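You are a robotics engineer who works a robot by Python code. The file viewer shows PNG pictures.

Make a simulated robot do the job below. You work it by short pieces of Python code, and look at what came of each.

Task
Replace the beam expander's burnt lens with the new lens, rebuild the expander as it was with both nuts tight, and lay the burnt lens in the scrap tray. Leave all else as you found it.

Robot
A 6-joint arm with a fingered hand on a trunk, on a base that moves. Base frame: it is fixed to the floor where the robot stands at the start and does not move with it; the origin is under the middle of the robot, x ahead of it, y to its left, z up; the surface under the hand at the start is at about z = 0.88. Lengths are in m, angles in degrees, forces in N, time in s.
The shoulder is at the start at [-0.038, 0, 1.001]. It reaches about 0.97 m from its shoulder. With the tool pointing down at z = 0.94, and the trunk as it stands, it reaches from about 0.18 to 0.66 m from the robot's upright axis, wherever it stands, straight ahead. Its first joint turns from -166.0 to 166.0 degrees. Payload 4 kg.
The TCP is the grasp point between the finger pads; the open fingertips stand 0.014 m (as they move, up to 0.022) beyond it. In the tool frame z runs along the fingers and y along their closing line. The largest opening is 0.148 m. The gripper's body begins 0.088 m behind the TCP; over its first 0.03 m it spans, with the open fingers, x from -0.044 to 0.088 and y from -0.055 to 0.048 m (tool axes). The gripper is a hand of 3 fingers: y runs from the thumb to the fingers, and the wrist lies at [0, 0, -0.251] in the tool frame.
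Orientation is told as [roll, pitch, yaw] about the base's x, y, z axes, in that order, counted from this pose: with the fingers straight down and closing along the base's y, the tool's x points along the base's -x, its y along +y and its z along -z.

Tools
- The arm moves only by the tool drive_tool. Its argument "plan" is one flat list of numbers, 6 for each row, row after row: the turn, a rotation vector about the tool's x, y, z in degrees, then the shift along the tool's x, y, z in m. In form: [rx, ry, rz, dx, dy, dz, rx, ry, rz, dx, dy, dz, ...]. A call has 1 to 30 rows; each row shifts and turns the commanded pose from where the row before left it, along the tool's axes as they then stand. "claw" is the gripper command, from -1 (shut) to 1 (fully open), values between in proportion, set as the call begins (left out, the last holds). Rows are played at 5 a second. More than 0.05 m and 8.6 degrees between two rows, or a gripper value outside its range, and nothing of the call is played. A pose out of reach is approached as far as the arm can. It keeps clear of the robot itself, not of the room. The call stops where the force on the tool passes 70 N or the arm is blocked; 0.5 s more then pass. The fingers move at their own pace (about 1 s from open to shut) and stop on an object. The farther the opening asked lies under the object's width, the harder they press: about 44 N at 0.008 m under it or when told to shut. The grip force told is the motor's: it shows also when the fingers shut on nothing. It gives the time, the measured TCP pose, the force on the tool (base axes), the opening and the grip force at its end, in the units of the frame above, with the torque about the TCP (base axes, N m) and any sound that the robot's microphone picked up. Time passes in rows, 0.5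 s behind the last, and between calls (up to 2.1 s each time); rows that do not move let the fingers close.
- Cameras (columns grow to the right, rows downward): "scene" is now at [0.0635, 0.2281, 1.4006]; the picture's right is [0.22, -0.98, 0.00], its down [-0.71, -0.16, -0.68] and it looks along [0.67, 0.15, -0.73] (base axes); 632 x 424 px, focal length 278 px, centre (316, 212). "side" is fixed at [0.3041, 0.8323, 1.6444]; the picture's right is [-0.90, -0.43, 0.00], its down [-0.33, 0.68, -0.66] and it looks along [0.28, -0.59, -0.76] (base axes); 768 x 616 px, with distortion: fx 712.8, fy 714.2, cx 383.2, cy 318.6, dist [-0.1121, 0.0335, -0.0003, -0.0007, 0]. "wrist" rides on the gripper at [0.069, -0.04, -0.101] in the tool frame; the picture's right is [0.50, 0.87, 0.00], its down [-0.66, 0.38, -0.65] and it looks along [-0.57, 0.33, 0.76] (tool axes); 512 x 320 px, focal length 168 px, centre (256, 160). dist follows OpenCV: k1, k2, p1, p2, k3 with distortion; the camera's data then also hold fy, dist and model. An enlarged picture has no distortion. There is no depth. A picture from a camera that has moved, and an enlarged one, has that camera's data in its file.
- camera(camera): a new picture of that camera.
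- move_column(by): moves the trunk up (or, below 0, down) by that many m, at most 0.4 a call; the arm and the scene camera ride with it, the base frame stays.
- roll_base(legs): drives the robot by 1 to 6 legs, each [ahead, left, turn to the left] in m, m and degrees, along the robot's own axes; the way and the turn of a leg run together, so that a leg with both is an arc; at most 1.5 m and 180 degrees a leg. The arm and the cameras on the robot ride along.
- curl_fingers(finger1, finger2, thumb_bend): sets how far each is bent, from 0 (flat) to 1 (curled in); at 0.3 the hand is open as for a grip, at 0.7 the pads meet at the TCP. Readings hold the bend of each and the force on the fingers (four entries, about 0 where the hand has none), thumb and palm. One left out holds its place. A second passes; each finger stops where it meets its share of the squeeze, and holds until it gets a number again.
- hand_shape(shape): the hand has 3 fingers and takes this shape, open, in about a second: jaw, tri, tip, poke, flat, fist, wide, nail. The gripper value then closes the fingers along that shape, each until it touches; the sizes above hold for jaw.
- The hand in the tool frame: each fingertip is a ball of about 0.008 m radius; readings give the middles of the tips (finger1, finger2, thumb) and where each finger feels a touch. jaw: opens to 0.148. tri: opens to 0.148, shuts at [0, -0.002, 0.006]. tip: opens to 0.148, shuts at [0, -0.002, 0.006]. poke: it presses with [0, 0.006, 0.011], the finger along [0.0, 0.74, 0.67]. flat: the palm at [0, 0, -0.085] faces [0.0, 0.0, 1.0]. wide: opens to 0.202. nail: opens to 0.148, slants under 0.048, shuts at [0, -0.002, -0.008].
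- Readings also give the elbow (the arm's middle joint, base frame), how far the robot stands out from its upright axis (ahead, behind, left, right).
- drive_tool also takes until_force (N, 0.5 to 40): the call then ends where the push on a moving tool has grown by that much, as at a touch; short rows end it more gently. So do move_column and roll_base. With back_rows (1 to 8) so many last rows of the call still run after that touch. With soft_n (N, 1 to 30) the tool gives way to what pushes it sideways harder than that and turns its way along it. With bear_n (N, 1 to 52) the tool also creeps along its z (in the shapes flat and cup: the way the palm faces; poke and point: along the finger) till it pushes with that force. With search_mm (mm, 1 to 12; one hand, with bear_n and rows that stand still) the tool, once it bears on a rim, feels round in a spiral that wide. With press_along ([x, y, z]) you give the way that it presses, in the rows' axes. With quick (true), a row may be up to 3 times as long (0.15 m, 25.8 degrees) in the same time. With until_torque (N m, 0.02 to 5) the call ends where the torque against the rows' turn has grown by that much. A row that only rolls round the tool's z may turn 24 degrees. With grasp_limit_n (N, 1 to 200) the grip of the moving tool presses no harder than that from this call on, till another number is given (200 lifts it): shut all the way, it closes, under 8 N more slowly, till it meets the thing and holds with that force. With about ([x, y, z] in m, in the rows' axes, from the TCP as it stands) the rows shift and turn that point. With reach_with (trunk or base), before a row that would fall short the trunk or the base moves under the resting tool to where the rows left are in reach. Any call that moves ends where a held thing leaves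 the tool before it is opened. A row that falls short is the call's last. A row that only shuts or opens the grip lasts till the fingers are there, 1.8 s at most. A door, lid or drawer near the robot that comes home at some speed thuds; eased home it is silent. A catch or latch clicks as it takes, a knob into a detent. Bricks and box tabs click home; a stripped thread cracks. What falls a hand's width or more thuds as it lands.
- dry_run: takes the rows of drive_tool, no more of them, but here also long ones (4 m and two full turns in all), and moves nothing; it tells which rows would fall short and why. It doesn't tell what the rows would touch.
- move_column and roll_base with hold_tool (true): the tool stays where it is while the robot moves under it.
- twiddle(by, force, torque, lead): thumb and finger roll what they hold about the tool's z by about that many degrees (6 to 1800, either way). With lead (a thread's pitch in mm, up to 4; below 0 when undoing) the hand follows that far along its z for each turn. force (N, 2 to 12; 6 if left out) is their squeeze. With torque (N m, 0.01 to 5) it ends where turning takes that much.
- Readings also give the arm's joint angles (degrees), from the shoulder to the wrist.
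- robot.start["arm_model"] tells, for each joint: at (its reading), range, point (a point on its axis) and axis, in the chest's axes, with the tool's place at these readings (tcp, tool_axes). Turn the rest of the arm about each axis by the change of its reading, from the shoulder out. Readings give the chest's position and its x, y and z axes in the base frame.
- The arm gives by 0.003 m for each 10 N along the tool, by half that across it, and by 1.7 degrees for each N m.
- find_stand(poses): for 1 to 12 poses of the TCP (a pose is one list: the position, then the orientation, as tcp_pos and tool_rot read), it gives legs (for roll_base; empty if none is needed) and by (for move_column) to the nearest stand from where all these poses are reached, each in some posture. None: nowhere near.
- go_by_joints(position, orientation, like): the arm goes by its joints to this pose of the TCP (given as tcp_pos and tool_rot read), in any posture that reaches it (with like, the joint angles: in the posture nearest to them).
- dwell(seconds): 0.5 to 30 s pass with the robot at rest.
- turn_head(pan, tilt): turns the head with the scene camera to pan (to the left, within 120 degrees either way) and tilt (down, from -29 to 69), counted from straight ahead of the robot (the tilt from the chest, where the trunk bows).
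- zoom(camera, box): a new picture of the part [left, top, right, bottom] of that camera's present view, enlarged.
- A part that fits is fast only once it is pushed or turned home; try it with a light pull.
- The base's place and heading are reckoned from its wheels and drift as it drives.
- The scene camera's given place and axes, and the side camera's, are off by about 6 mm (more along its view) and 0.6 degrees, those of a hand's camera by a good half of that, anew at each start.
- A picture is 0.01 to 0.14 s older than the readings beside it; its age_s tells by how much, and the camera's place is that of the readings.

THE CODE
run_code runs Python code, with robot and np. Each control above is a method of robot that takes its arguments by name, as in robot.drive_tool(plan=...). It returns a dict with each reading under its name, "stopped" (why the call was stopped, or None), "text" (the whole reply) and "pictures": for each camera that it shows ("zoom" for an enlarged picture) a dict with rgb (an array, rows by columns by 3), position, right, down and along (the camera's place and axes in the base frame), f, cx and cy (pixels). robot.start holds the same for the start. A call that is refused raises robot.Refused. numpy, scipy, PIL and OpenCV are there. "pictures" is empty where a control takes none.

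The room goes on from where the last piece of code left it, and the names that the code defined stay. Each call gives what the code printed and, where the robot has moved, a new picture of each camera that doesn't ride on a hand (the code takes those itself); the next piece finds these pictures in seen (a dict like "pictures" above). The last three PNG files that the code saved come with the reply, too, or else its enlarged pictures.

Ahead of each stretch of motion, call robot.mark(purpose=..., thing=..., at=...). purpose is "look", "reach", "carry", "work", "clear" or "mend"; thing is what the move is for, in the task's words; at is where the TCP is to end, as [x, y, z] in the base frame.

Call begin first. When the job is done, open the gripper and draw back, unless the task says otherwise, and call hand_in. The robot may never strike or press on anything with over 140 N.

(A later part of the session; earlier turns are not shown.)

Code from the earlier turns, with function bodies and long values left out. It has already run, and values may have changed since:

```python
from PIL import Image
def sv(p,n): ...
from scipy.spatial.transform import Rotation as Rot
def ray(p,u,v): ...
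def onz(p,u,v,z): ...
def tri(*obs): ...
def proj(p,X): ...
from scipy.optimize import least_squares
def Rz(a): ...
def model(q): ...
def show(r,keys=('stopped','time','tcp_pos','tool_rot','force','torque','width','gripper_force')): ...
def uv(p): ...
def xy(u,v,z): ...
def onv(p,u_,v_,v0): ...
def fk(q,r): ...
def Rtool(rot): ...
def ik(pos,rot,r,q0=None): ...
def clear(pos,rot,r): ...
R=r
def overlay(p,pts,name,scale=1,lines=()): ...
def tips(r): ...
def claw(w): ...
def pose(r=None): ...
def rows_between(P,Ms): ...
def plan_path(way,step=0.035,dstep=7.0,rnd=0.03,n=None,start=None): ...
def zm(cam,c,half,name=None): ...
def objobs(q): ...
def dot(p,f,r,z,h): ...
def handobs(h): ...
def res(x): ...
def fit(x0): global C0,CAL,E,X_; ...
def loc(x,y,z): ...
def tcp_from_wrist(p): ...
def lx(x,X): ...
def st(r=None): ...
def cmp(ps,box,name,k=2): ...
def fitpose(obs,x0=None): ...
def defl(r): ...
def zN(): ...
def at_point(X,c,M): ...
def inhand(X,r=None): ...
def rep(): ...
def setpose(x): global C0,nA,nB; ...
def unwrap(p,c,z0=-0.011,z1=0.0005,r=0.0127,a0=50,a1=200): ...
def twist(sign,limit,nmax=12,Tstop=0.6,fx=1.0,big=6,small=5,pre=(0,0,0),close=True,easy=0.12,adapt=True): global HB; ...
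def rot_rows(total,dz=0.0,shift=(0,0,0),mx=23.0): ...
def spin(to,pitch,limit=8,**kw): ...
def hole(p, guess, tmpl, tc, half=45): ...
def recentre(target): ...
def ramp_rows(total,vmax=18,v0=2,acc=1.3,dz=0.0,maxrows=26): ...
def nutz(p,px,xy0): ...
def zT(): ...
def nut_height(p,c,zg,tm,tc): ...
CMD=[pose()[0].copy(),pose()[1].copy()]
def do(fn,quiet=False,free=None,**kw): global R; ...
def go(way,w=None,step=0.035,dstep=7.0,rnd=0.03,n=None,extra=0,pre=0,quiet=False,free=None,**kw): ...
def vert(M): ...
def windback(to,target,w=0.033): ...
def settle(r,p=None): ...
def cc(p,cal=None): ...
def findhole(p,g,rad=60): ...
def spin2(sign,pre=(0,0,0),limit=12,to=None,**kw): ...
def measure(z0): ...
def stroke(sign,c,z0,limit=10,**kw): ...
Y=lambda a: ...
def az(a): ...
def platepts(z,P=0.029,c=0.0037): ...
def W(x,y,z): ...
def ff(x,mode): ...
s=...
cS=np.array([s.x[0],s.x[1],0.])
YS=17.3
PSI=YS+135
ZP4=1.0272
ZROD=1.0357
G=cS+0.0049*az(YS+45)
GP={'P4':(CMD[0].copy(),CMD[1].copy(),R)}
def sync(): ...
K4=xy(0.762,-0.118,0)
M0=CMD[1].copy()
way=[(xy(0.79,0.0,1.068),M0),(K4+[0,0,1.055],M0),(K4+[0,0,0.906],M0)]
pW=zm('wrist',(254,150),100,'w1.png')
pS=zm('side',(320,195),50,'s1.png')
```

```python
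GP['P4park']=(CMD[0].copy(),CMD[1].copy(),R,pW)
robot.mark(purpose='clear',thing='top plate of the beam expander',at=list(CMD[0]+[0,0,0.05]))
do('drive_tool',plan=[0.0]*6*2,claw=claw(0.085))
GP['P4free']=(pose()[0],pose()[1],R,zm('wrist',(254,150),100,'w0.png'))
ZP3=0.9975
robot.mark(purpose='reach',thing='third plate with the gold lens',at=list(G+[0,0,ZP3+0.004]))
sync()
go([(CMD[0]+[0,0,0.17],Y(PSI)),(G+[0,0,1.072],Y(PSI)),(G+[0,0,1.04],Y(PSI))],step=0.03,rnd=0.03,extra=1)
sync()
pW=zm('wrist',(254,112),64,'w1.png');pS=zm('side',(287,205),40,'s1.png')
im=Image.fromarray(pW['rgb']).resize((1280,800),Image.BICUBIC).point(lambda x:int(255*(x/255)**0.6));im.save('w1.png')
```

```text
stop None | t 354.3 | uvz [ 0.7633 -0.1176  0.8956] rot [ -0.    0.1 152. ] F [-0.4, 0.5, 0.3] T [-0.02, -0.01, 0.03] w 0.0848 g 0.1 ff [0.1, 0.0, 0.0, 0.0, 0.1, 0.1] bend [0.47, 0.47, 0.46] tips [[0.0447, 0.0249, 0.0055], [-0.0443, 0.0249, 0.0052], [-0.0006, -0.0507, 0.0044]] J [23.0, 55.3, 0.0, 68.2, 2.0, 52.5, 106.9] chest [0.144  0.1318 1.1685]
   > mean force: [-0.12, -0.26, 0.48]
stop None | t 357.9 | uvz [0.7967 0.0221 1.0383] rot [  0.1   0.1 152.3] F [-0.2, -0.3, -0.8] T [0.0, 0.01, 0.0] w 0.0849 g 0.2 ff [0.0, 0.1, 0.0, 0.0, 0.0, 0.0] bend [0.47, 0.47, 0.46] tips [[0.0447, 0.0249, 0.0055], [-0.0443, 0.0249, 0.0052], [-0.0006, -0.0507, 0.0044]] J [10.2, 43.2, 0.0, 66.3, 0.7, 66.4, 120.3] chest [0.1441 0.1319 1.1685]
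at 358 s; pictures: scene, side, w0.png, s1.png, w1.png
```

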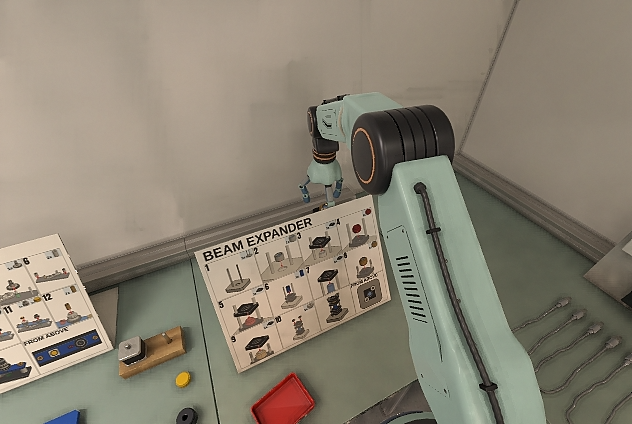

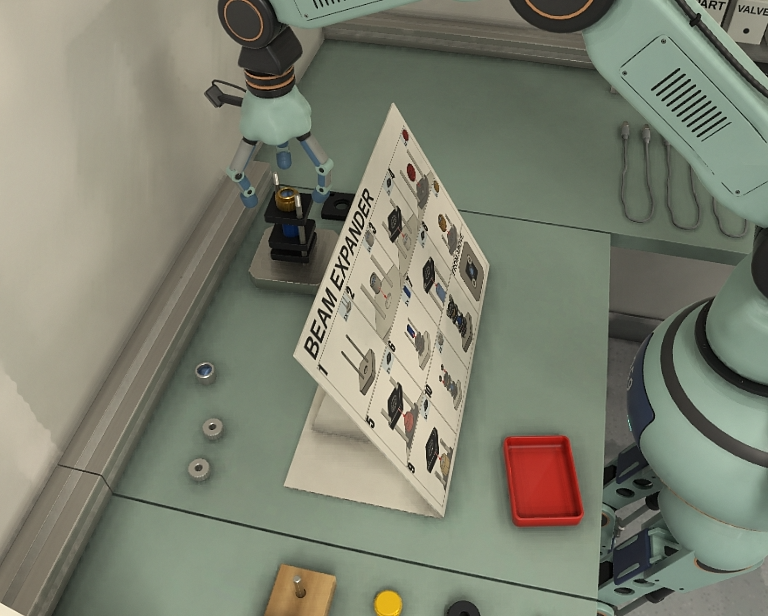

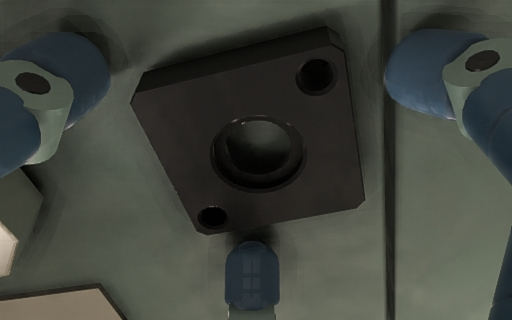

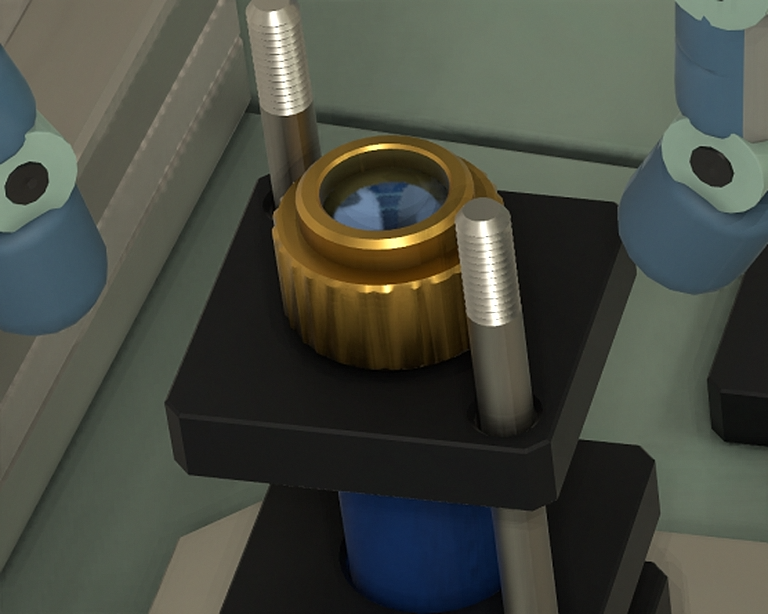

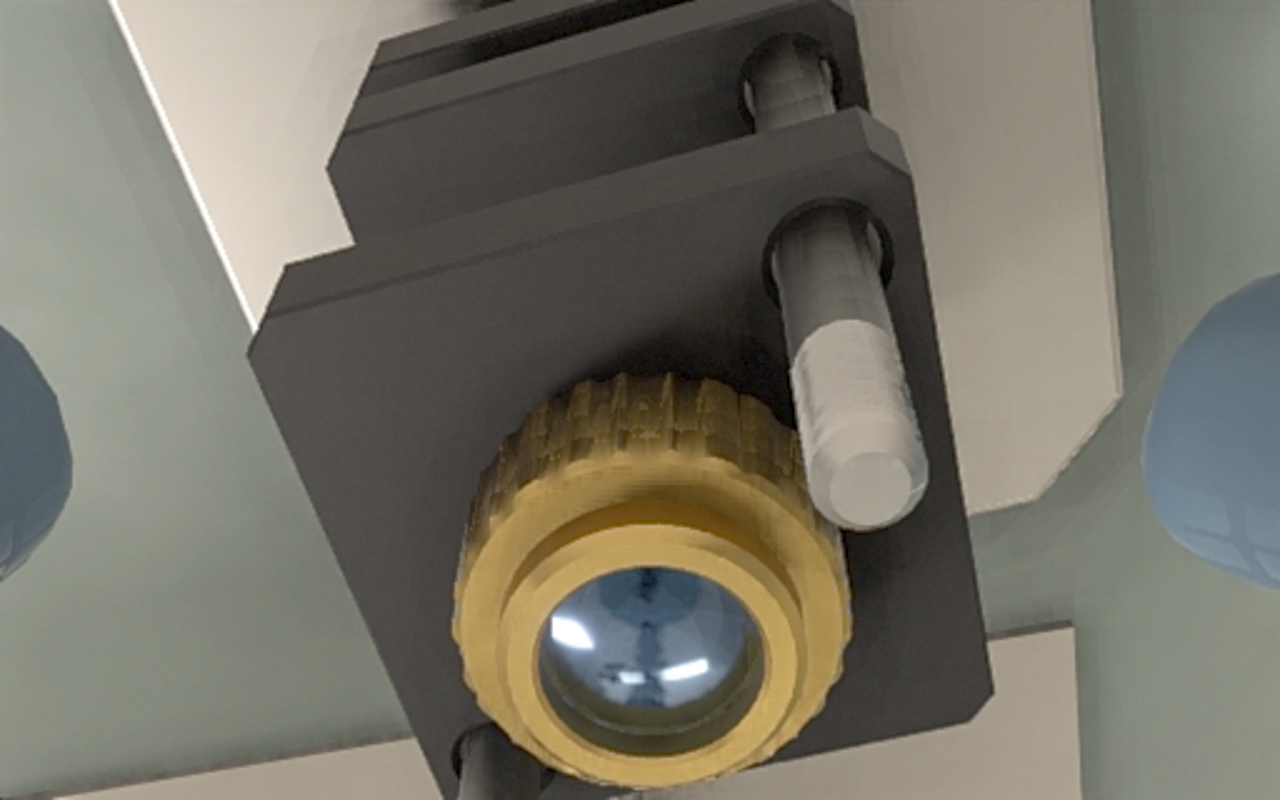

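```python
DIM=dict(P=0.0287,c=0.003,t=0.0107,a=0.0208)
def fitplate(obs,x0,tilt=0.003,hand=0.001,verbose=True):
    # obs: list of (pic,scale,[(px,expr)]); expr may use h = rod top over plate top
    def ff(x):
        d=dict(DIM);d['h']=ZROD-x[2];Mr=Rot.from_rotvec([x[4],x[5],0]).as_matrix()@Rz(x[3]);r=[]
        for p,sc,L in obs:
            q=cc(p);wr=p['cam']=='wrist'
            for u_,X in L:
                r+=list((proj(q,x[:3]+Mr@np.array(eval(X,{},d))-(x[6:9] if wr else 0))[0]-(np.array(u_)+0.5)/sc)*(2 if wr else 1))
        return np.r_[r,x[4:6]/tilt,x[6:9]/hand]
    s=least_squares(ff,np.r_[x0,0,0,0,0,0],x_scale=[1,1,1,1000,10,10,1,1,1])
    if verbose: print('plate',uv(s.x[:3]),'yaw',s.x[3].round(2),'tilt',np.degrees(s.x[4:6]).round(2),'hand off',s.x[6:9],'rms',np.sqrt((s.fun**2).mean()).round(2));print(s.fun.round(1))
    return s.x
x3=fitplate([(pW,2.5,[((247,355),'(P-c,P,0)'),((265,316),'(P,P-c,0)'),((864,149),'(P,-P+c,0)'),((912,177),'(P-c,-P,0)'),((994,692),'(-P+c,-P,0)'),((971,721),'(-P,-P+c,0)'),((286,265),'(P,P-c,-t)'),((857,107),'(P,-P+c,-t)'),((870,486),'(a,-a,h)')]),
 (pS,1,[((180,417),'(P-c,P,0)'),((165,404),'(P,P-c,0)'),((525,453),'(-P+c,P,0)'),((551,442),'(-P,P-c,0)'),((616,203),'(-P+c,-P,0)'),((188,473),'(P-c,P,-t)'),((532,510),'(-P+c,P,-t)'),((556,498),'(-P,P-c,-t)'),((483,211),'(-a,a,h)'),((270,3),'(a,-a,h)')])],[cS[0],cS[1],0.9975,17.3])
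```

```text
plate [0.7953 0.019  0.998 ] yaw 17.44 tilt [ 0.07 -0.41] hand off [-0.0002 -0.0005  0.0009] rms 1.17
[-0.6  1.1 -0.5 -1.2  2.9  1.1 -0.4  0.8  1.2 -0.2 -1.1  0.7 -0.4  0.5 -1.2  0.6 -0.  -2.6 -0.5  0.6 -0.1 -2.   1.2  1.6  0.2  1.1 -1.9 -0.6  0.6
  0.6  0.4  0.5  1.3  1.1 -0.8 -0.5 -0.5 -2.7  0.4 -2.4 -0.2 -0.5  0.9]
at 358 s; pictures: none, as the robot has not moved
```

```python
G3=np.r_[x3[:2]-x3[6:8],0]+0.0049*az(x3[3]+45)
go([(G3+[0,0,1.0013],Y(152.4))],step=0.014,extra=1)
do('drive_tool',plan=[0.0]*6*5,claw=-1,grasp_limit_n=11)
sync();pW=zm('wrist',(254,150),100,'w0.png');GP['P3']=(CMD[0].copy(),CMD[1].copy(),R,pW)
ok=min(R['finger forces'][0],R['finger forces'][1],R['finger forces'][4])>5
if ok:
    K3=xy(0.80,0.155,0)
    robot.mark(purpose='carry',thing='third plate with the gold lens',at=list(K3+[0,0,0.895]))
    go([(CMD[0]+[0,0,0.058],CMD[1])],step=0.007,until_force=6)
pW=zm('wrist',(254,150),100,'w1.png');pS=zm('side',(287,195),50,'s1.png')
```

```text
stop None | t 359.3 | uvz [0.7984 0.0228 1.0018] rot [  0.1   0.1 152.3] F [-0.5, -0.1, -0.3] T [0.01, 0.0, -0.03] w 0.0849 g 0.1 ff [0.1, 0.0, 0.0, 0.0, 0.0, 0.0] bend [0.47, 0.47, 0.46] tips [[0.0447, 0.0249, 0.0055], [-0.0443, 0.0249, 0.0052], [-0.0006, -0.0507, 0.0044]] J [10.0, 45.7, 0.0, 67.9, 0.7, 62.4, 120.5] chest [0.144  0.1318 1.1685]
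stop None | t 361.5 | uvz [0.7986 0.0227 1.0017] rot [  0.1   0.1 152.3] F [0.4, 0.4, -1.0] T [0.02, 0.01, 0.0] w 0.0626 g 10.5 ff [8.9, 9.1, 0.0, 0.0, 10.3, 0.0] bend [0.53, 0.53, 0.53] tips [[0.0338, 0.0207, 0.0066], [-0.0342, 0.0198, 0.0061], [0.0001, -0.0393, 0.0058]] J [10.0, 45.7, 0.0, 67.9, 0.7, 62.3, 120.5] chest [0.1441 0.1318 1.1685]
   > mean force: [0.02, 0.03, -0.05]
   > touch: [[0.0293, 0.017, 0.0064], [-0.0298, 0.0159, 0.0056], [0.0001, -0.0343, 0.0063]]
stop None | t 364.6 | uvz [0.7986 0.0228 1.0609] rot [  0.1   0.1 152.3] F [0.1, -0.9, 0.0] T [0.02, 0.01, 0.02] w 0.0631 g 10.9 ff [9.0, 9.7, 0.1, 0.0, 11.8, 0.0] bend [0.53, 0.54, 0.53] tips [[0.0339, 0.019, 0.0053], [-0.0334, 0.0182, 0.0055], [0.0003, -0.0399, 0.006]] J [10.1, 42.3, 0.0, 64.1, 0.7, 69.4, 120.5] chest [0.1441 0.1318 1.1685]
   > touch: [[0.0302, 0.0161, 0.0063], [-0.0305, 0.0145, 0.0065], [0.0004, -0.0339, 0.0065]]
at 365 s; pictures: scene, side, w0.png, w1.png, s1.png
```

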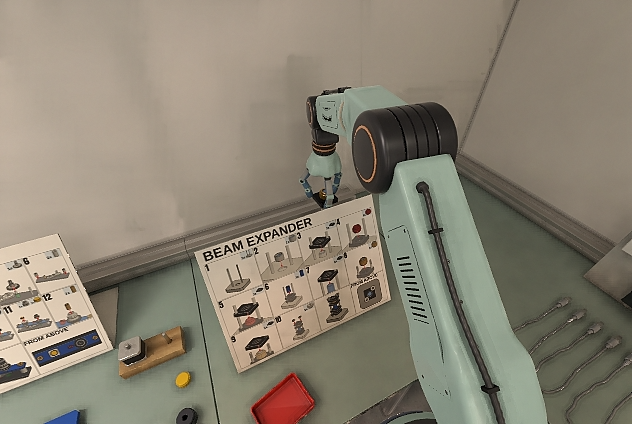

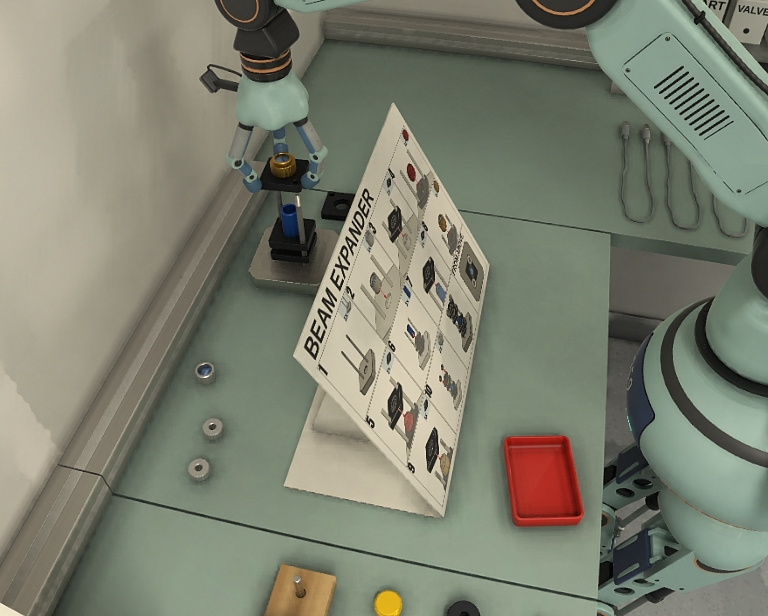

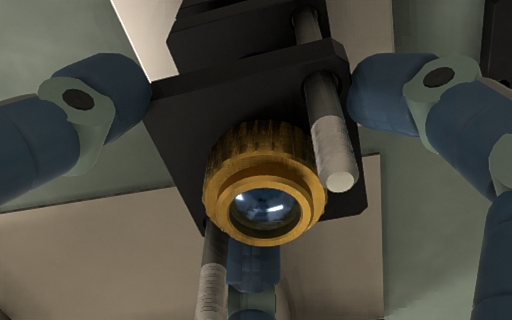

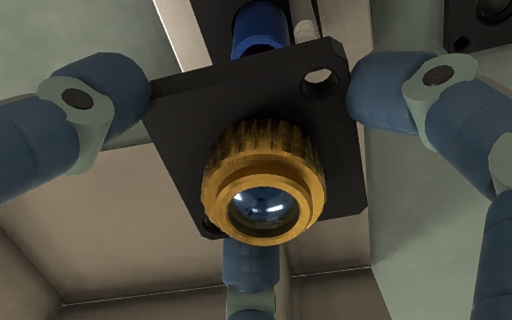

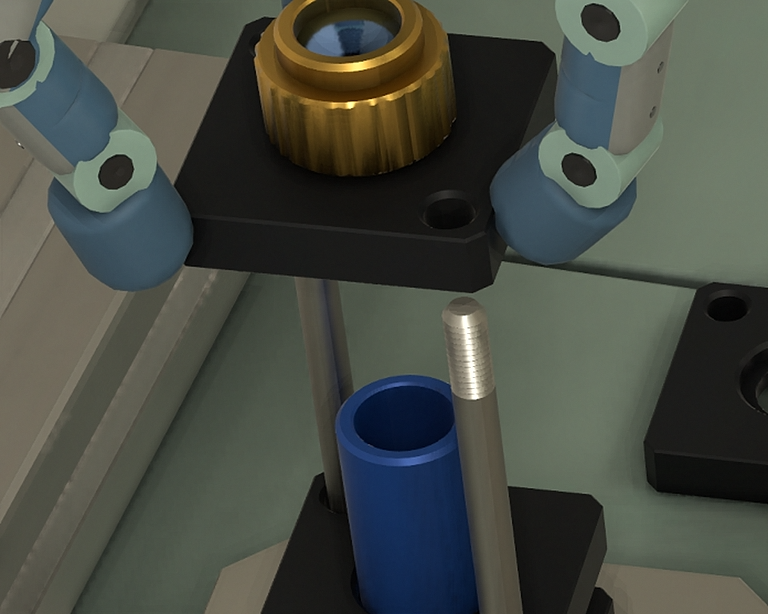

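```python
GP['P3up']=(CMD[0].copy(),CMD[1].copy(),R,pW,pS)
M0=CMD[1].copy()
K3=xy(0.80,0.158,0)
way=[(xy(0.799,0.04,1.068),M0),(K3+[0,0,1.055],M0),(K3+[0,0,0.904],M0)]
for p_,M_ in way: print(clear(p_,[0,0,152],R))
go(way,step=0.02,rnd=0.035,extra=0)
go([(CMD[0]+[0,0,-0.014],CMD[1])],step=0.002,until_force=2.0)
pW=zm('wrist',(254,150),100,'w1.png');pS=zm('side',(245,320),60,'s1.png')
```

```text
(array([  8.6,  41.4,  -0. ,  64.4,   0.7,  70. , 122.3]), np.float64(0.0), np.float64(0.208))
(array([ -2.4,  41.1,   0. ,  67.2,  -0.2,  67.5, 133.5]), np.float64(0.0), np.float64(0.199))
(array([ -2.3,  52.3,  -0. ,  72.2,  -0.2,  51.3, 133.5]), np.float64(0.0), np.float64(0.096))
stop None | t 368.9 | uvz [0.7996 0.1591 0.9054] rot [  0.1   0.1 152.3] F [-0.1, -0.3, -0.8] T [0.0, -0.02, 0.01] w 0.0622 g 11.2 ff [8.6, 9.3, 0.1, 0.1, 12.7, 0.0] bend [0.53, 0.54, 0.53] tips [[0.0339, 0.019, 0.0053], [-0.0343, 0.0179, 0.0054], [0.0003, -0.0399, 0.006]] J [-2.5, 52.2, 0.0, 72.2, -0.4, 51.4, 133.5] chest [0.1441 0.1318 1.1685]
   > touch: [[0.03, 0.0151, 0.0061], [-0.03, 0.015, 0.0061], [0.0, -0.0355, 0.0063]]
stop stopped in row 8: the force on the tool changed by as much as was asked; the commanded pose now lies on the row's line, as far along as the tool got | t 371.1 | uvz [0.8004 0.1589 0.896 ] rot [  0.    0.1 152.2] F [-0.8, 0.0, -0.1] T [0.01, -0.03, 0.0] w 0.0622 g 10.5 ff [8.7, 9.3, 0.1, 0.0, 12.7, 0.1] bend [0.53, 0.54, 0.53] tips [[0.0339, 0.019, 0.0053], [-0.0343, 0.0179, 0.0054], [0.0003, -0.0399, 0.006]] J [-2.5, 53.2, 0.0, 72.0, -0.4, 50.5, 133.5] chest [0.144  0.1318 1.1685]
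   > touch: [[0.0302, 0.0151, 0.006], [-0.0301, 0.015, 0.0061], [0.0, -0.0344, 0.0064]]
   > stopped in row 8: the force on the tool changed by as much as was asked; the commanded pose now lies on the row's line, as far along as the tool got
at 371 s; pictures: scene, side, w1.png, s1.png
```

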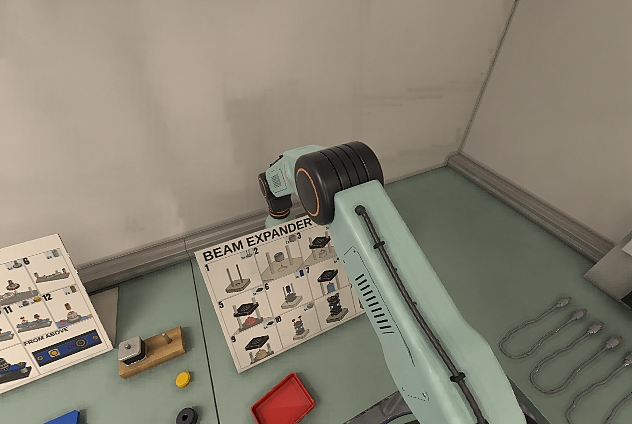

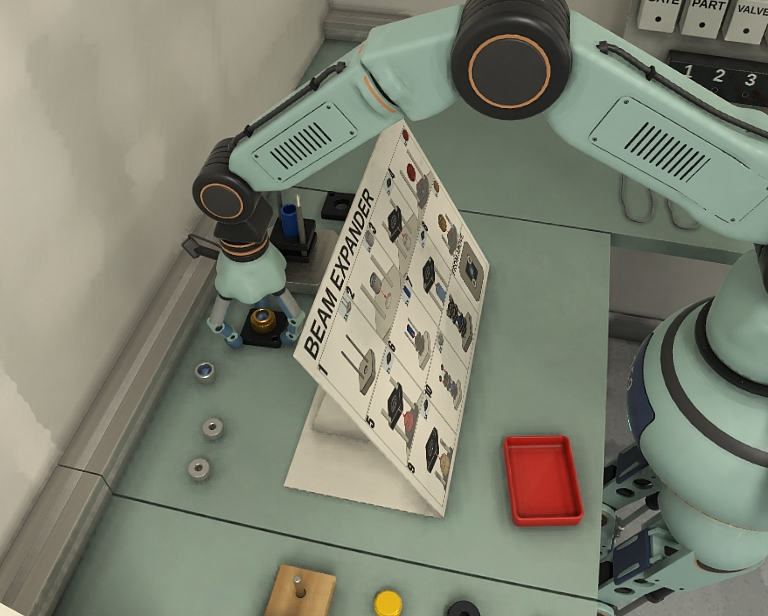

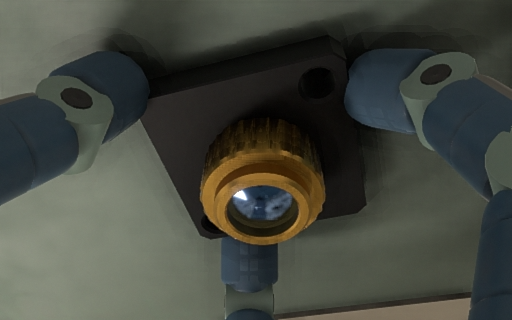

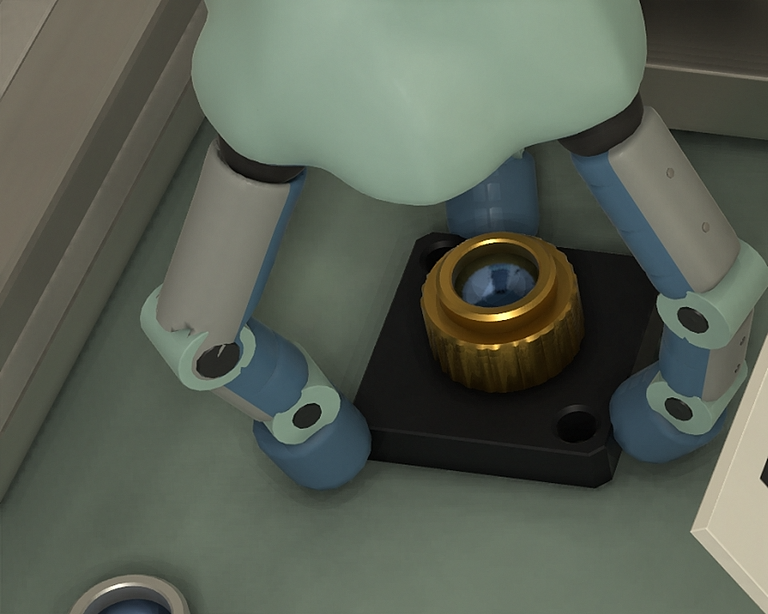

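```python
GP['P3park']=(CMD[0].copy(),CMD[1].copy(),R,pW)
def inplane(p,px,azt,r=None):
    P,M=pose(r);o,d=ray(cc(p),*px);o=M.T@(o-P);d=M.T@d
    e=az(azt);n=np.array([-e[1],e[0],0]);X=o+d*(-(o@n)/(d@n));return (X@e).round(4),X[2].round(4)
for nm,px,a in[('thumb base',(262,158),-90),('thumb knuckle',(197,335),-90),('thumb dist',(296,400),-90),('thumb tip',(318,440),-90),('f2 base',(603,125),150),('f2 knuckle',(712,292),150),('f2 dist',(695,395),150),('f2 tip',(658,418),150)]:
    print(nm,inplane(pS,px,a))
pP=zm('side',(245,280),50,'s1.png')
pw=robot.camera(camera='wrist')['pictures']['wrist'];Image.fromarray(pw['rgb']).resize((1280,800),Image.BICUBIC).save('w1.png')
```

```text
thumb base (np.float64(0.0384), np.float64(-0.0848))
thumb knuckle (np.float64(0.0608), np.float64(-0.0456))
thumb dist (np.float64(0.0442), np.float64(-0.0129))
thumb tip (np.float64(0.0417), np.float64(0.0023))
f2 base (np.float64(0.0406), np.float64(-0.0878))
f2 knuckle (np.float64(0.0609), np.float64(-0.0462))
f2 dist (np.float64(0.0527), np.float64(-0.0089))
f2 tip (np.float64(0.0421), np.float64(0.004))
at 371 s; pictures: s1.png, w1.png
```

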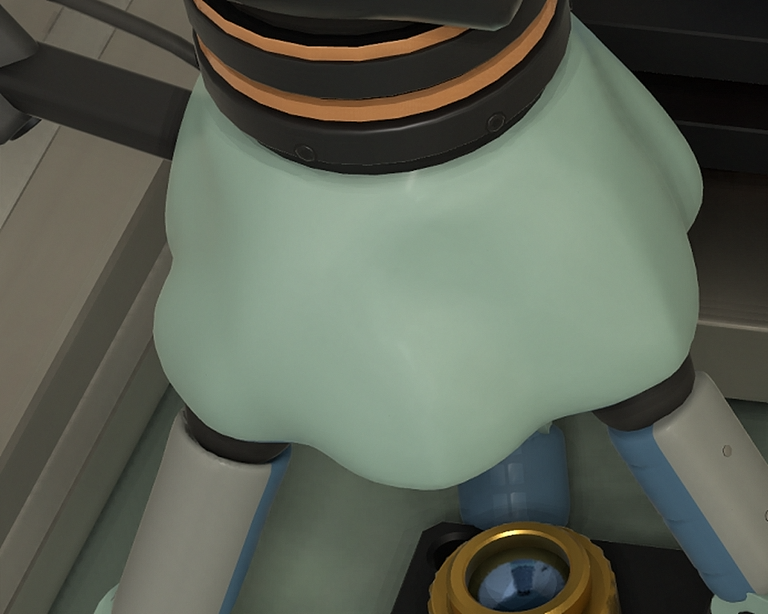

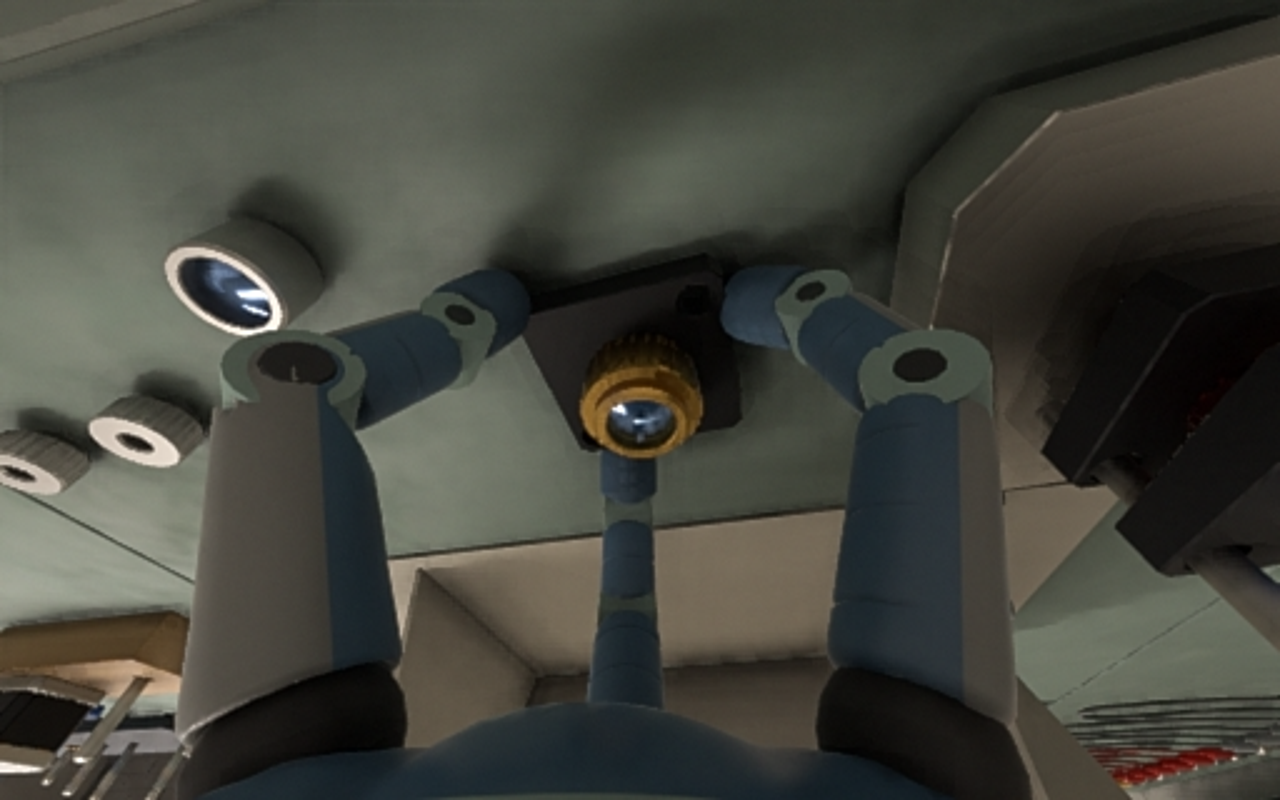

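```python
robot.mark(purpose='clear',thing='third plate with the gold lens',at=list(CMD[0]+[0,0,0.05]))
do('drive_tool',plan=[0.0]*6*2,claw=claw(0.09))
GP['P3free']=(pose()[0],pose()[1],R,zm('wrist',(254,150),100,'w0.png'))
G2=np.r_[x3[:2]-x3[6:8],0]+0.001*az(62.4)
robot.mark(purpose='reach',thing='second plate with the blue tube',at=list(G2+[0,0,0.952]))
sync()
go([(CMD[0]+[0,0,0.17],Y(152.4)),(G2+[0,0,1.075],Y(152.4)),(G2+[0,0,0.99],Y(152.4))],step=0.03,rnd=0.025,extra=1)
sync()
pW=zm('wrist',(254,112),64,'w1.png');pS=zm('side',(292,238),40,'s1.png')
def big(p,name,g=0.6,sc=2.5):
    h,w=p['rgb'].shape[:2]
    Image.fromarray(p['rgb']).resize((int(w*sc),int(h*sc)),Image.BICUBIC).point(lambda x:int(255*(x/255)**g)).save(name)
big(pW,'w1.png');big(pS,'s1.png',0.7,1)
```

```text
stop None | t 372.4 | uvz [0.8003 0.1589 0.896 ] rot [  0.1   0.1 152.2] F [0.6, 0.0, 0.9] T [0.02, -0.01, -0.01] w 0.0904 g 0.0 ff [0.0, 0.0, 0.1, 0.1, 0.0, 0.0] bend [0.46, 0.46, 0.46] tips [[0.0459, 0.0262, 0.0063], [-0.046, 0.0261, 0.0057], [0.0003, -0.053, 0.0055]] J [-2.5, 53.2, 0.0, 71.9, -0.4, 50.7, 133.5] chest [0.144  0.1318 1.1685]
   > mean force: [-0.06, -0.14, -0.09]
stop None | t 376.4 | uvz [0.7963 0.02   0.9887] rot [  0.1  -0.2 152.8] F [-0.2, 0.5, 0.6] T [-0.03, 0.04, 0.02] w 0.0904 g 0.2 ff [0.1, 0.0, 0.0, 0.0, 0.0, 0.0] bend [0.46, 0.46, 0.46] tips [[0.0459, 0.0262, 0.0063], [-0.046, 0.0261, 0.0057], [0.0003, -0.053, 0.0055]] J [10.4, 46.5, 0.0, 68.6, 0.9, 61.0, 119.5] chest [0.1441 0.1318 1.1685]
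at 376 s; pictures: scene, side, w0.png, w1.png, s1.png
```

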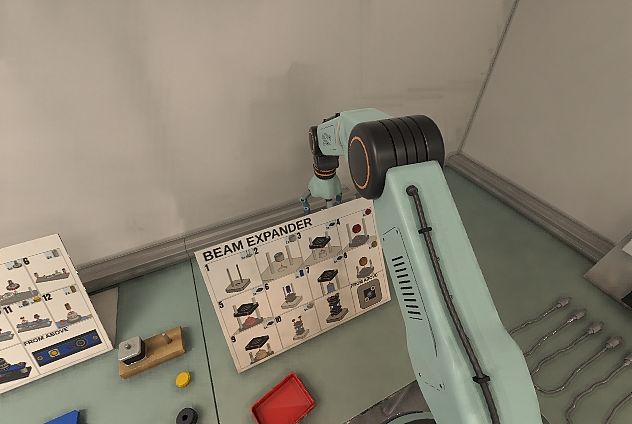

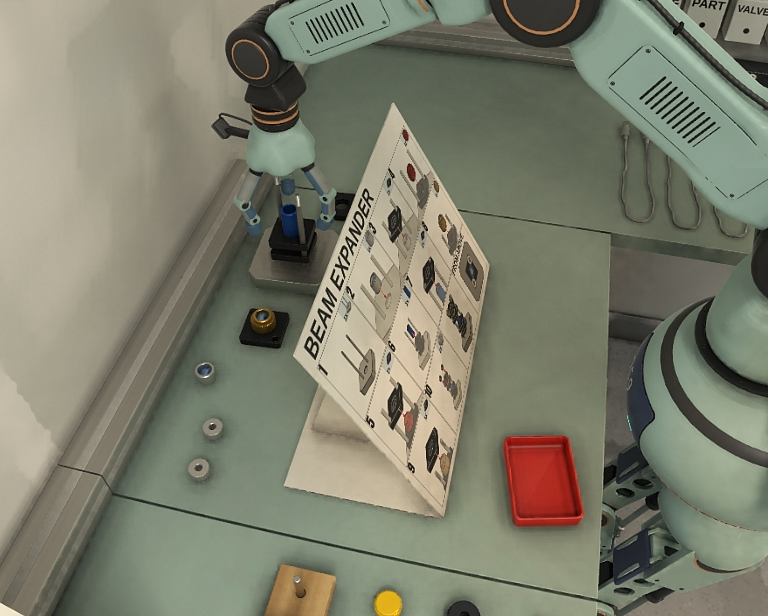

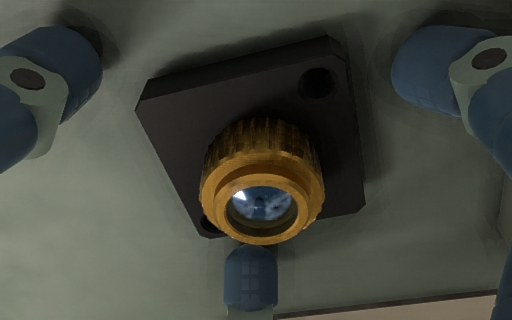

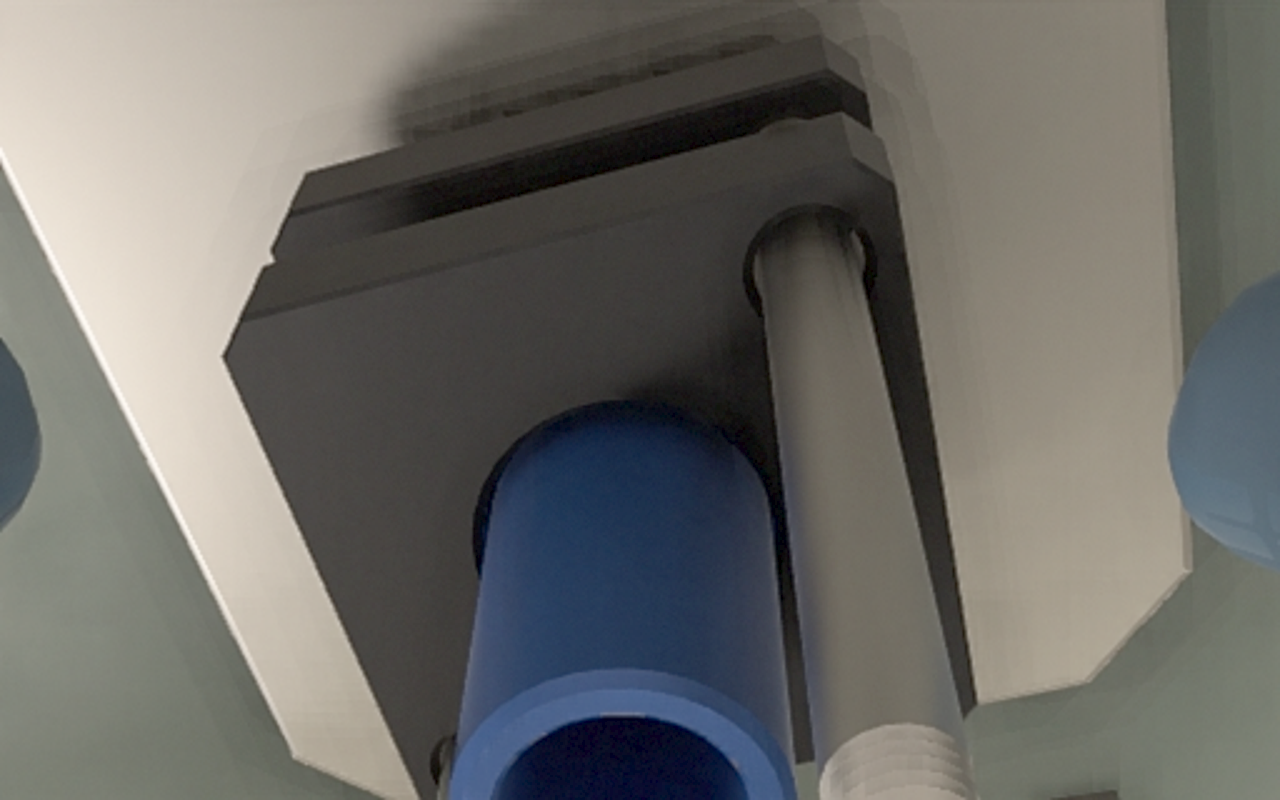

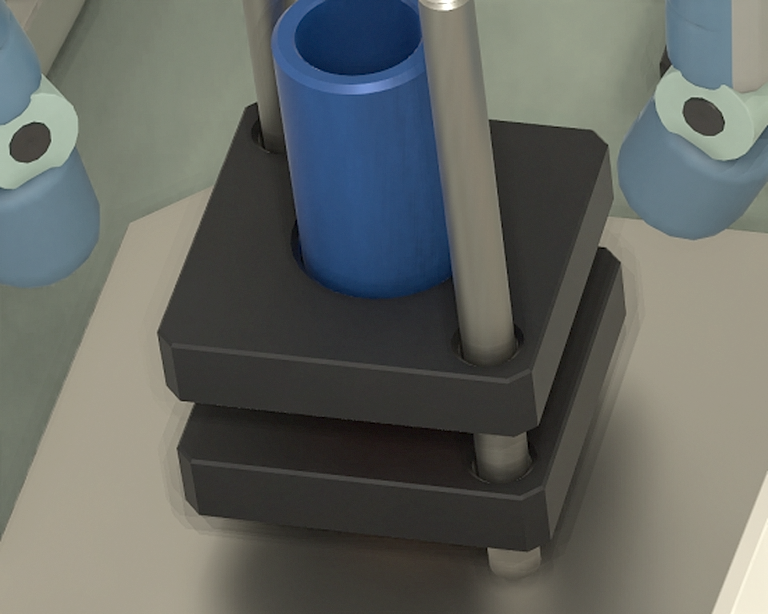

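```python
x2=fitplate([(pW,2.5,[((222,357),'(P-c,P,0)'),((241,318),'(P,P-c,0)'),((850,155),'(P,-P+c,0)'),((894,183),'(P-c,-P,0)'),((976,705),'(-P+c,-P,0)'),((263,266),'(P,P-c,-t)'),((840,112),'(P,-P+c,-t)')]),
 (pS,1,[((172,347),'(P-c,P,0)'),((157,333),'(P,P-c,0)'),((507,382),'(-P+c,P,0)'),((532,371),'(-P,P-c,0)'),((592,130),'(-P+c,-P,0)'),((608,146),'(-P,-P+c,0)'),((246,106),'(P,-P+c,0)'),((180,400),'(P-c,P,-t)'),((513,436),'(-P+c,P,-t)'),((537,426),'(-P,P-c,-t)')])],[cS[0],cS[1],0.9477,17.3])
x1=fitplate([(pW,2.5,[((270,251),'(P-c,P,0)'),((288,215),'(P,P-c,0)'),((828,70),'(P,-P+c,0)'),((867,95),'(P-c,-P,0)'),((307,173),'(P,P-c,-t)'),((822,34),'(P,-P+c,-t)')]),
 (pS,1,[((191,463),'(P-c,P,0)'),((177,448),'(P,P-c,0)'),((519,499),'(-P+c,P,0)'),((544,488),'(-P,P-c,0)'),((605,247),'(-P+c,-P,0)'),((620,264),'(-P,-P+c,0)'),((199,514),'(P-c,P,-t)'),((525,551),'(-P+c,P,-t)'),((549,540),'(-P,P-c,-t)')])],[cS[0],cS[1],0.9235,17.3])
print(uv(R['cam_pos']),uv(R['raw_pos']),uv(R['tcp_pos']))
```

```text
plate [0.7953 0.0187 0.9499] yaw 17.34 tilt [ 0.09 -0.03] hand off [-0.0002 -0.0006  0.0006] rms 0.91
[-0.5  0.1 -0.9 -2.4  0.4  1.   0.5  1.4  1.1 -1.3 -0.1 -0.2 -0.4  1.  -0.5  0.3  0.3 -1.3  0.4  1.2 -0.3  0.6  0.5  0.5 -0.8 -0.8 -1.7  1.9  0.4
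 -0.2  0.7 -0.3  0.8 -1.9  0.5 -0.2 -0.2 -0.6  0.6]
plate [0.7954 0.0186 0.9258] yaw 17.11 tilt [ 0.11 -0.04] hand off [ 0.     -0.0008  0.0001] rms 0.77
[ 0.5  0.3 -0.1 -1.9  0.8 -0.5  0.8  0.3 -0.7  0.5 -1.3  1.4 -0.7  0.2 -0.6 -0.4  1.   1.1 -0.1  0.6 -0.4  0.8 -0.9 -1.4 -0.1 -0.1  1.  -0.2  0.7
 -0.7  0.7 -0.2  0.  -0.8  0.1]
[0.7963 0.02   0.9888] [0.7956 0.0202 0.9886] [0.7963 0.02   0.9887]
at 376 s; pictures: none, as the robot has not moved
```

```python
G2=np.r_[x2[:2]-x2[6:8],0]+0.0015*az(x2[3]+45)
go([(G2+[0,0,0.9535],Y(152.35))],step=0.006,until_force=3)
if not R['stopped']:
    do('drive_tool',plan=[0.0]*6*5,claw=-1,grasp_limit_n=10)
    sync();pW=zm('wrist',(254,150),100,'w0.png');GP['P2']=(CMD[0].copy(),CMD[1].copy(),R,pW)
    ok=min(R['finger forces'][0],R['finger forces'][1],R['finger forces'][4])>5 and np.linalg.norm(R['mean force'])<2
    if ok:
        K2=xy(0.62,-0.225,0)
        robot.mark(purpose='carry',thing='second plate with the blue tube',at=list(K2+[0,0,0.895]))
        go([(CMD[0]+[0,0,0.106],CMD[1])],step=0.007,until_force=6)
pW=zm('wrist',(254,150),100,'w1.png');pS=zm('side',(287,215),70,'s1.png')
```

```text
stop None | t 378.5 | uvz [0.7969 0.0197 0.9536] rot [ -0.    0.  152.3] F [0.3, 0.7, 0.1] T [0.0, 0.01, 0.03] w 0.0904 g 0.0 ff [0.0, 0.0, 0.0, 0.0, 0.1, 0.1] bend [0.46, 0.46, 0.46] tips [[0.0459, 0.0262, 0.0063], [-0.046, 0.0261, 0.0057], [0.0003, -0.053, 0.0055]] J [10.2, 49.0, 0.0, 69.9, 0.8, 56.9, 120.1] chest [0.1441 0.1317 1.1685]
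stop None | t 380.7 | uvz [0.7971 0.0197 0.9534] rot [ -0.    0.1 152.3] F [0.3, -0.5, 0.2] T [-0.02, -0.04, 0.01] w 0.0641 g 10.2 ff [7.9, 8.2, 0.1, 0.0, 9.4, 0.0] bend [0.55, 0.54, 0.51] tips [[0.0311, 0.0185, 0.0067], [-0.0318, 0.0187, 0.0062], [0.0, -0.0427, 0.0053]] J [10.2, 49.0, 0.0, 69.9, 0.8, 56.8, 120.1] chest [0.1441 0.1318 1.1685]
   > mean force: [0.0, 0.31, 0.13]
   > touch: [[0.0271, 0.0148, 0.0059], [-0.0296, 0.0148, 0.0053], [0.0, -0.0371, 0.0059]]
stop None | t 385.7 | uvz [0.7968 0.0202 1.0593] rot [ -0.    0.1 152.3] F [-0.4, 1.5, -1.0] T [0.0, -0.03, -0.01] w 0.0642 g 10.2 ff [6.8, 8.3, 0.1, 0.1, 10.9, 0.1] bend [0.55, 0.54, 0.51] tips [[0.0306, 0.0181, 0.0053], [-0.033, 0.0182, 0.006], [0.0, -0.0427, 0.0053]] J [10.4, 42.1, 0.0, 64.8, 0.8, 68.9, 120.1] chest [0.1441 0.1318 1.1685]
   > touch: [[0.0277, 0.0139, 0.0047], [-0.0301, 0.0146, 0.0063], [-0.0001, -0.0379, 0.0059]]
at 386 s; pictures: scene, side, w0.png, w1.png, s1.png
```

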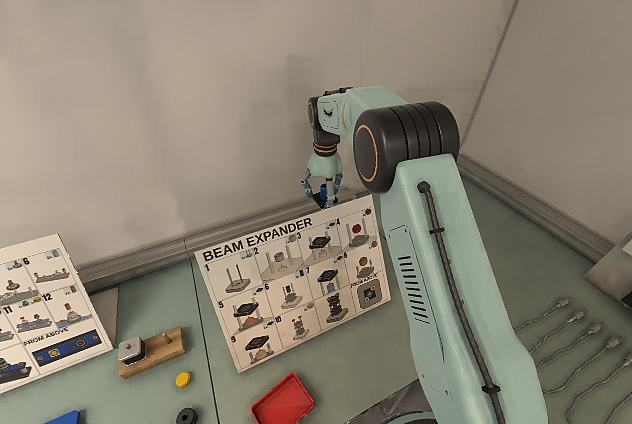

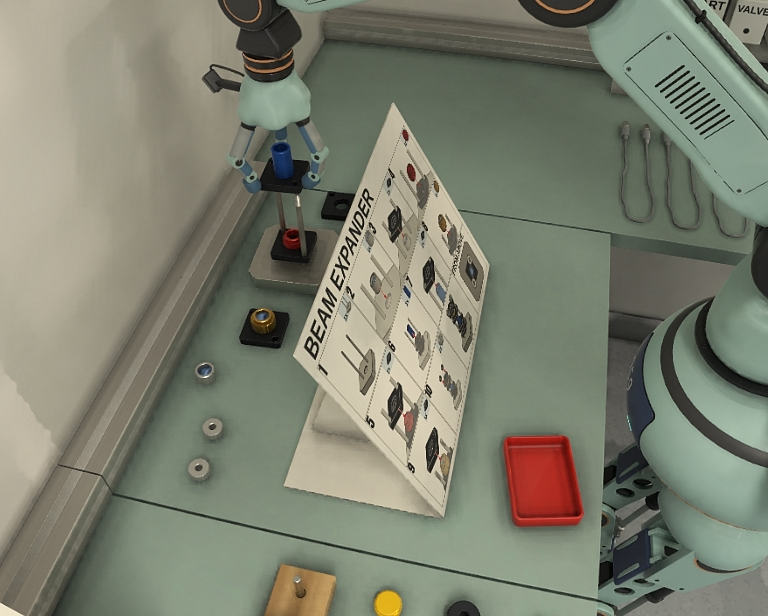

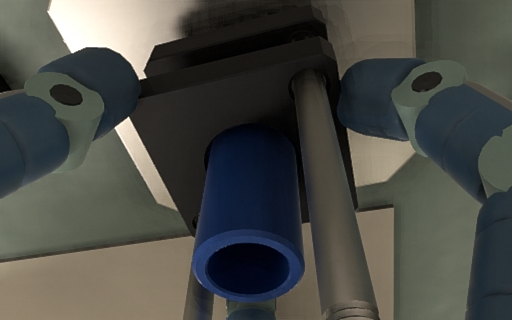

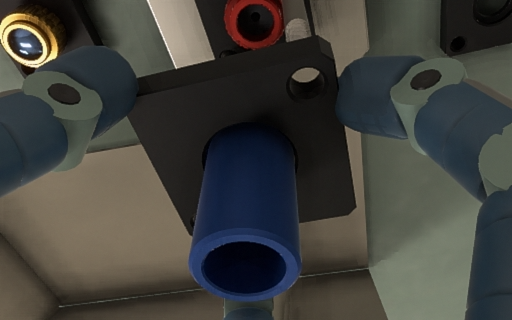

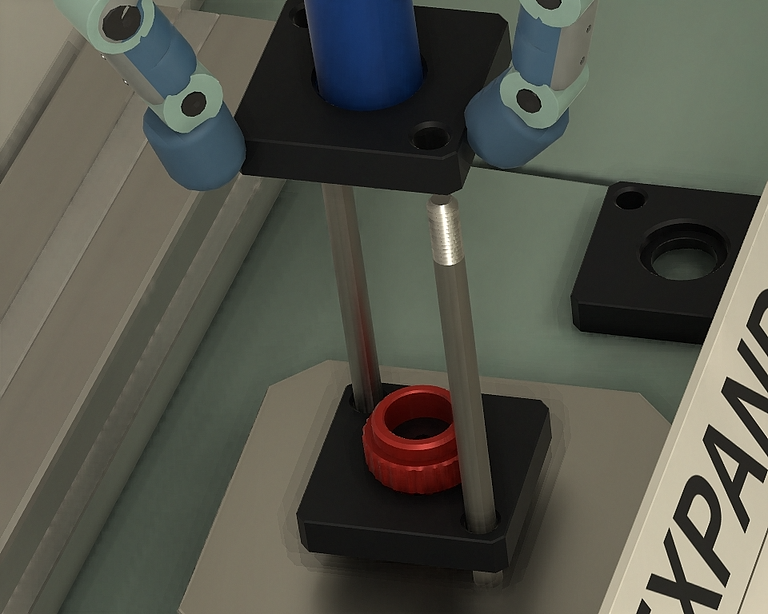

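```python
GP['P2up']=(CMD[0].copy(),CMD[1].copy(),R,pW,pS)
M0=CMD[1].copy()
K2=xy(0.685,-0.245,0)
robot.mark(purpose='carry',thing='second plate with the blue tube',at=list(K2+[0,0,0.895]))
way=[(xy(0.793,-0.005,1.067),M0),(xy(0.765,-0.14,1.05),M0),(K2+[0,0,0.98],M0),(K2+[0,0,0.908],M0)]
for p_,M_ in way: print(clear(p_,[0,0,152],R))
go(way,step=0.02,rnd=0.04,extra=0)
go([(CMD[0]+[0,0,-0.02],CMD[1])],step=0.002,until_force=2.0)
pW=zm('wrist',(254,150),100,'w1.png');pS=zm('side',(320,205),80,'s1.png')
```

```text
(array([ 12.8,  41.9,   0. ,  63.7,   1. ,  70.2, 118. ]), np.float64(0.0), np.float64(0.205))
(array([ 25.2,  46.3,   0. ,  59. ,   1.9,  71. , 105.3]), np.float64(0.0), np.float64(0.18))
(array([36.8, 48.1, -0. , 68.5,  2.9, 60.1, 92.9]), np.float64(0.0), np.float64(0.086))
(array([36.5, 54. , -0. , 69.6,  3.1, 53.1, 92.7]), np.float64(0.0), np.float64(0.029))
stop None | t 391.3 | uvz [ 0.6838 -0.2435  0.9079] rot [ -0.    0.1 152.2] F [0.3, -0.5, -1.1] T [0.01, 0.0, -0.01] w 0.064 g 10.1 ff [6.8, 7.5, 0.1, 0.0, 11.1, 0.0] bend [0.55, 0.54, 0.51] tips [[0.0313, 0.0174, 0.0063], [-0.033, 0.0169, 0.006], [0.0, -0.0427, 0.0053]] J [36.5, 53.8, 0.0, 70.2, 3.2, 52.5, 92.5] chest [0.144  0.1317 1.1685]
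   > touch: [[0.0281, 0.0127, 0.0052], [-0.0294, 0.0135, 0.0059], [0.0004, -0.0383, 0.0068]]
stop stopped in row 10: the force on the tool changed by as much as was asked; the commanded pose now lies on the row's line, as far along as the tool got | t 393.8 | uvz [ 0.6848 -0.2445  0.8954] rot [ -0.1   0.2 152.2] F [-0.5, -0.1, 0.2] T [0.02, -0.04, 0.0] w 0.0641 g 10.3 ff [7.2, 7.6, 0.1, 0.1, 11.2, 0.1] bend [0.55, 0.54, 0.51] tips [[0.0313, 0.0174, 0.0063], [-0.033, 0.0169, 0.006], [-0.0003, -0.044, 0.0056]] J [36.4, 55.0, 0.0, 69.9, 3.2, 51.5, 92.4] chest [0.144  0.1318 1.1685]
   > touch: [[0.0282, 0.013, 0.0071], [-0.0289, 0.0138, 0.0057], [0.0005, -0.038, 0.0062]]
   > stopped in row 10: the force on the tool changed by as much as was asked; the commanded pose now lies on the row's line, as far along as the tool got
at 394 s; pictures: scene, side, w1.png, s1.png
```

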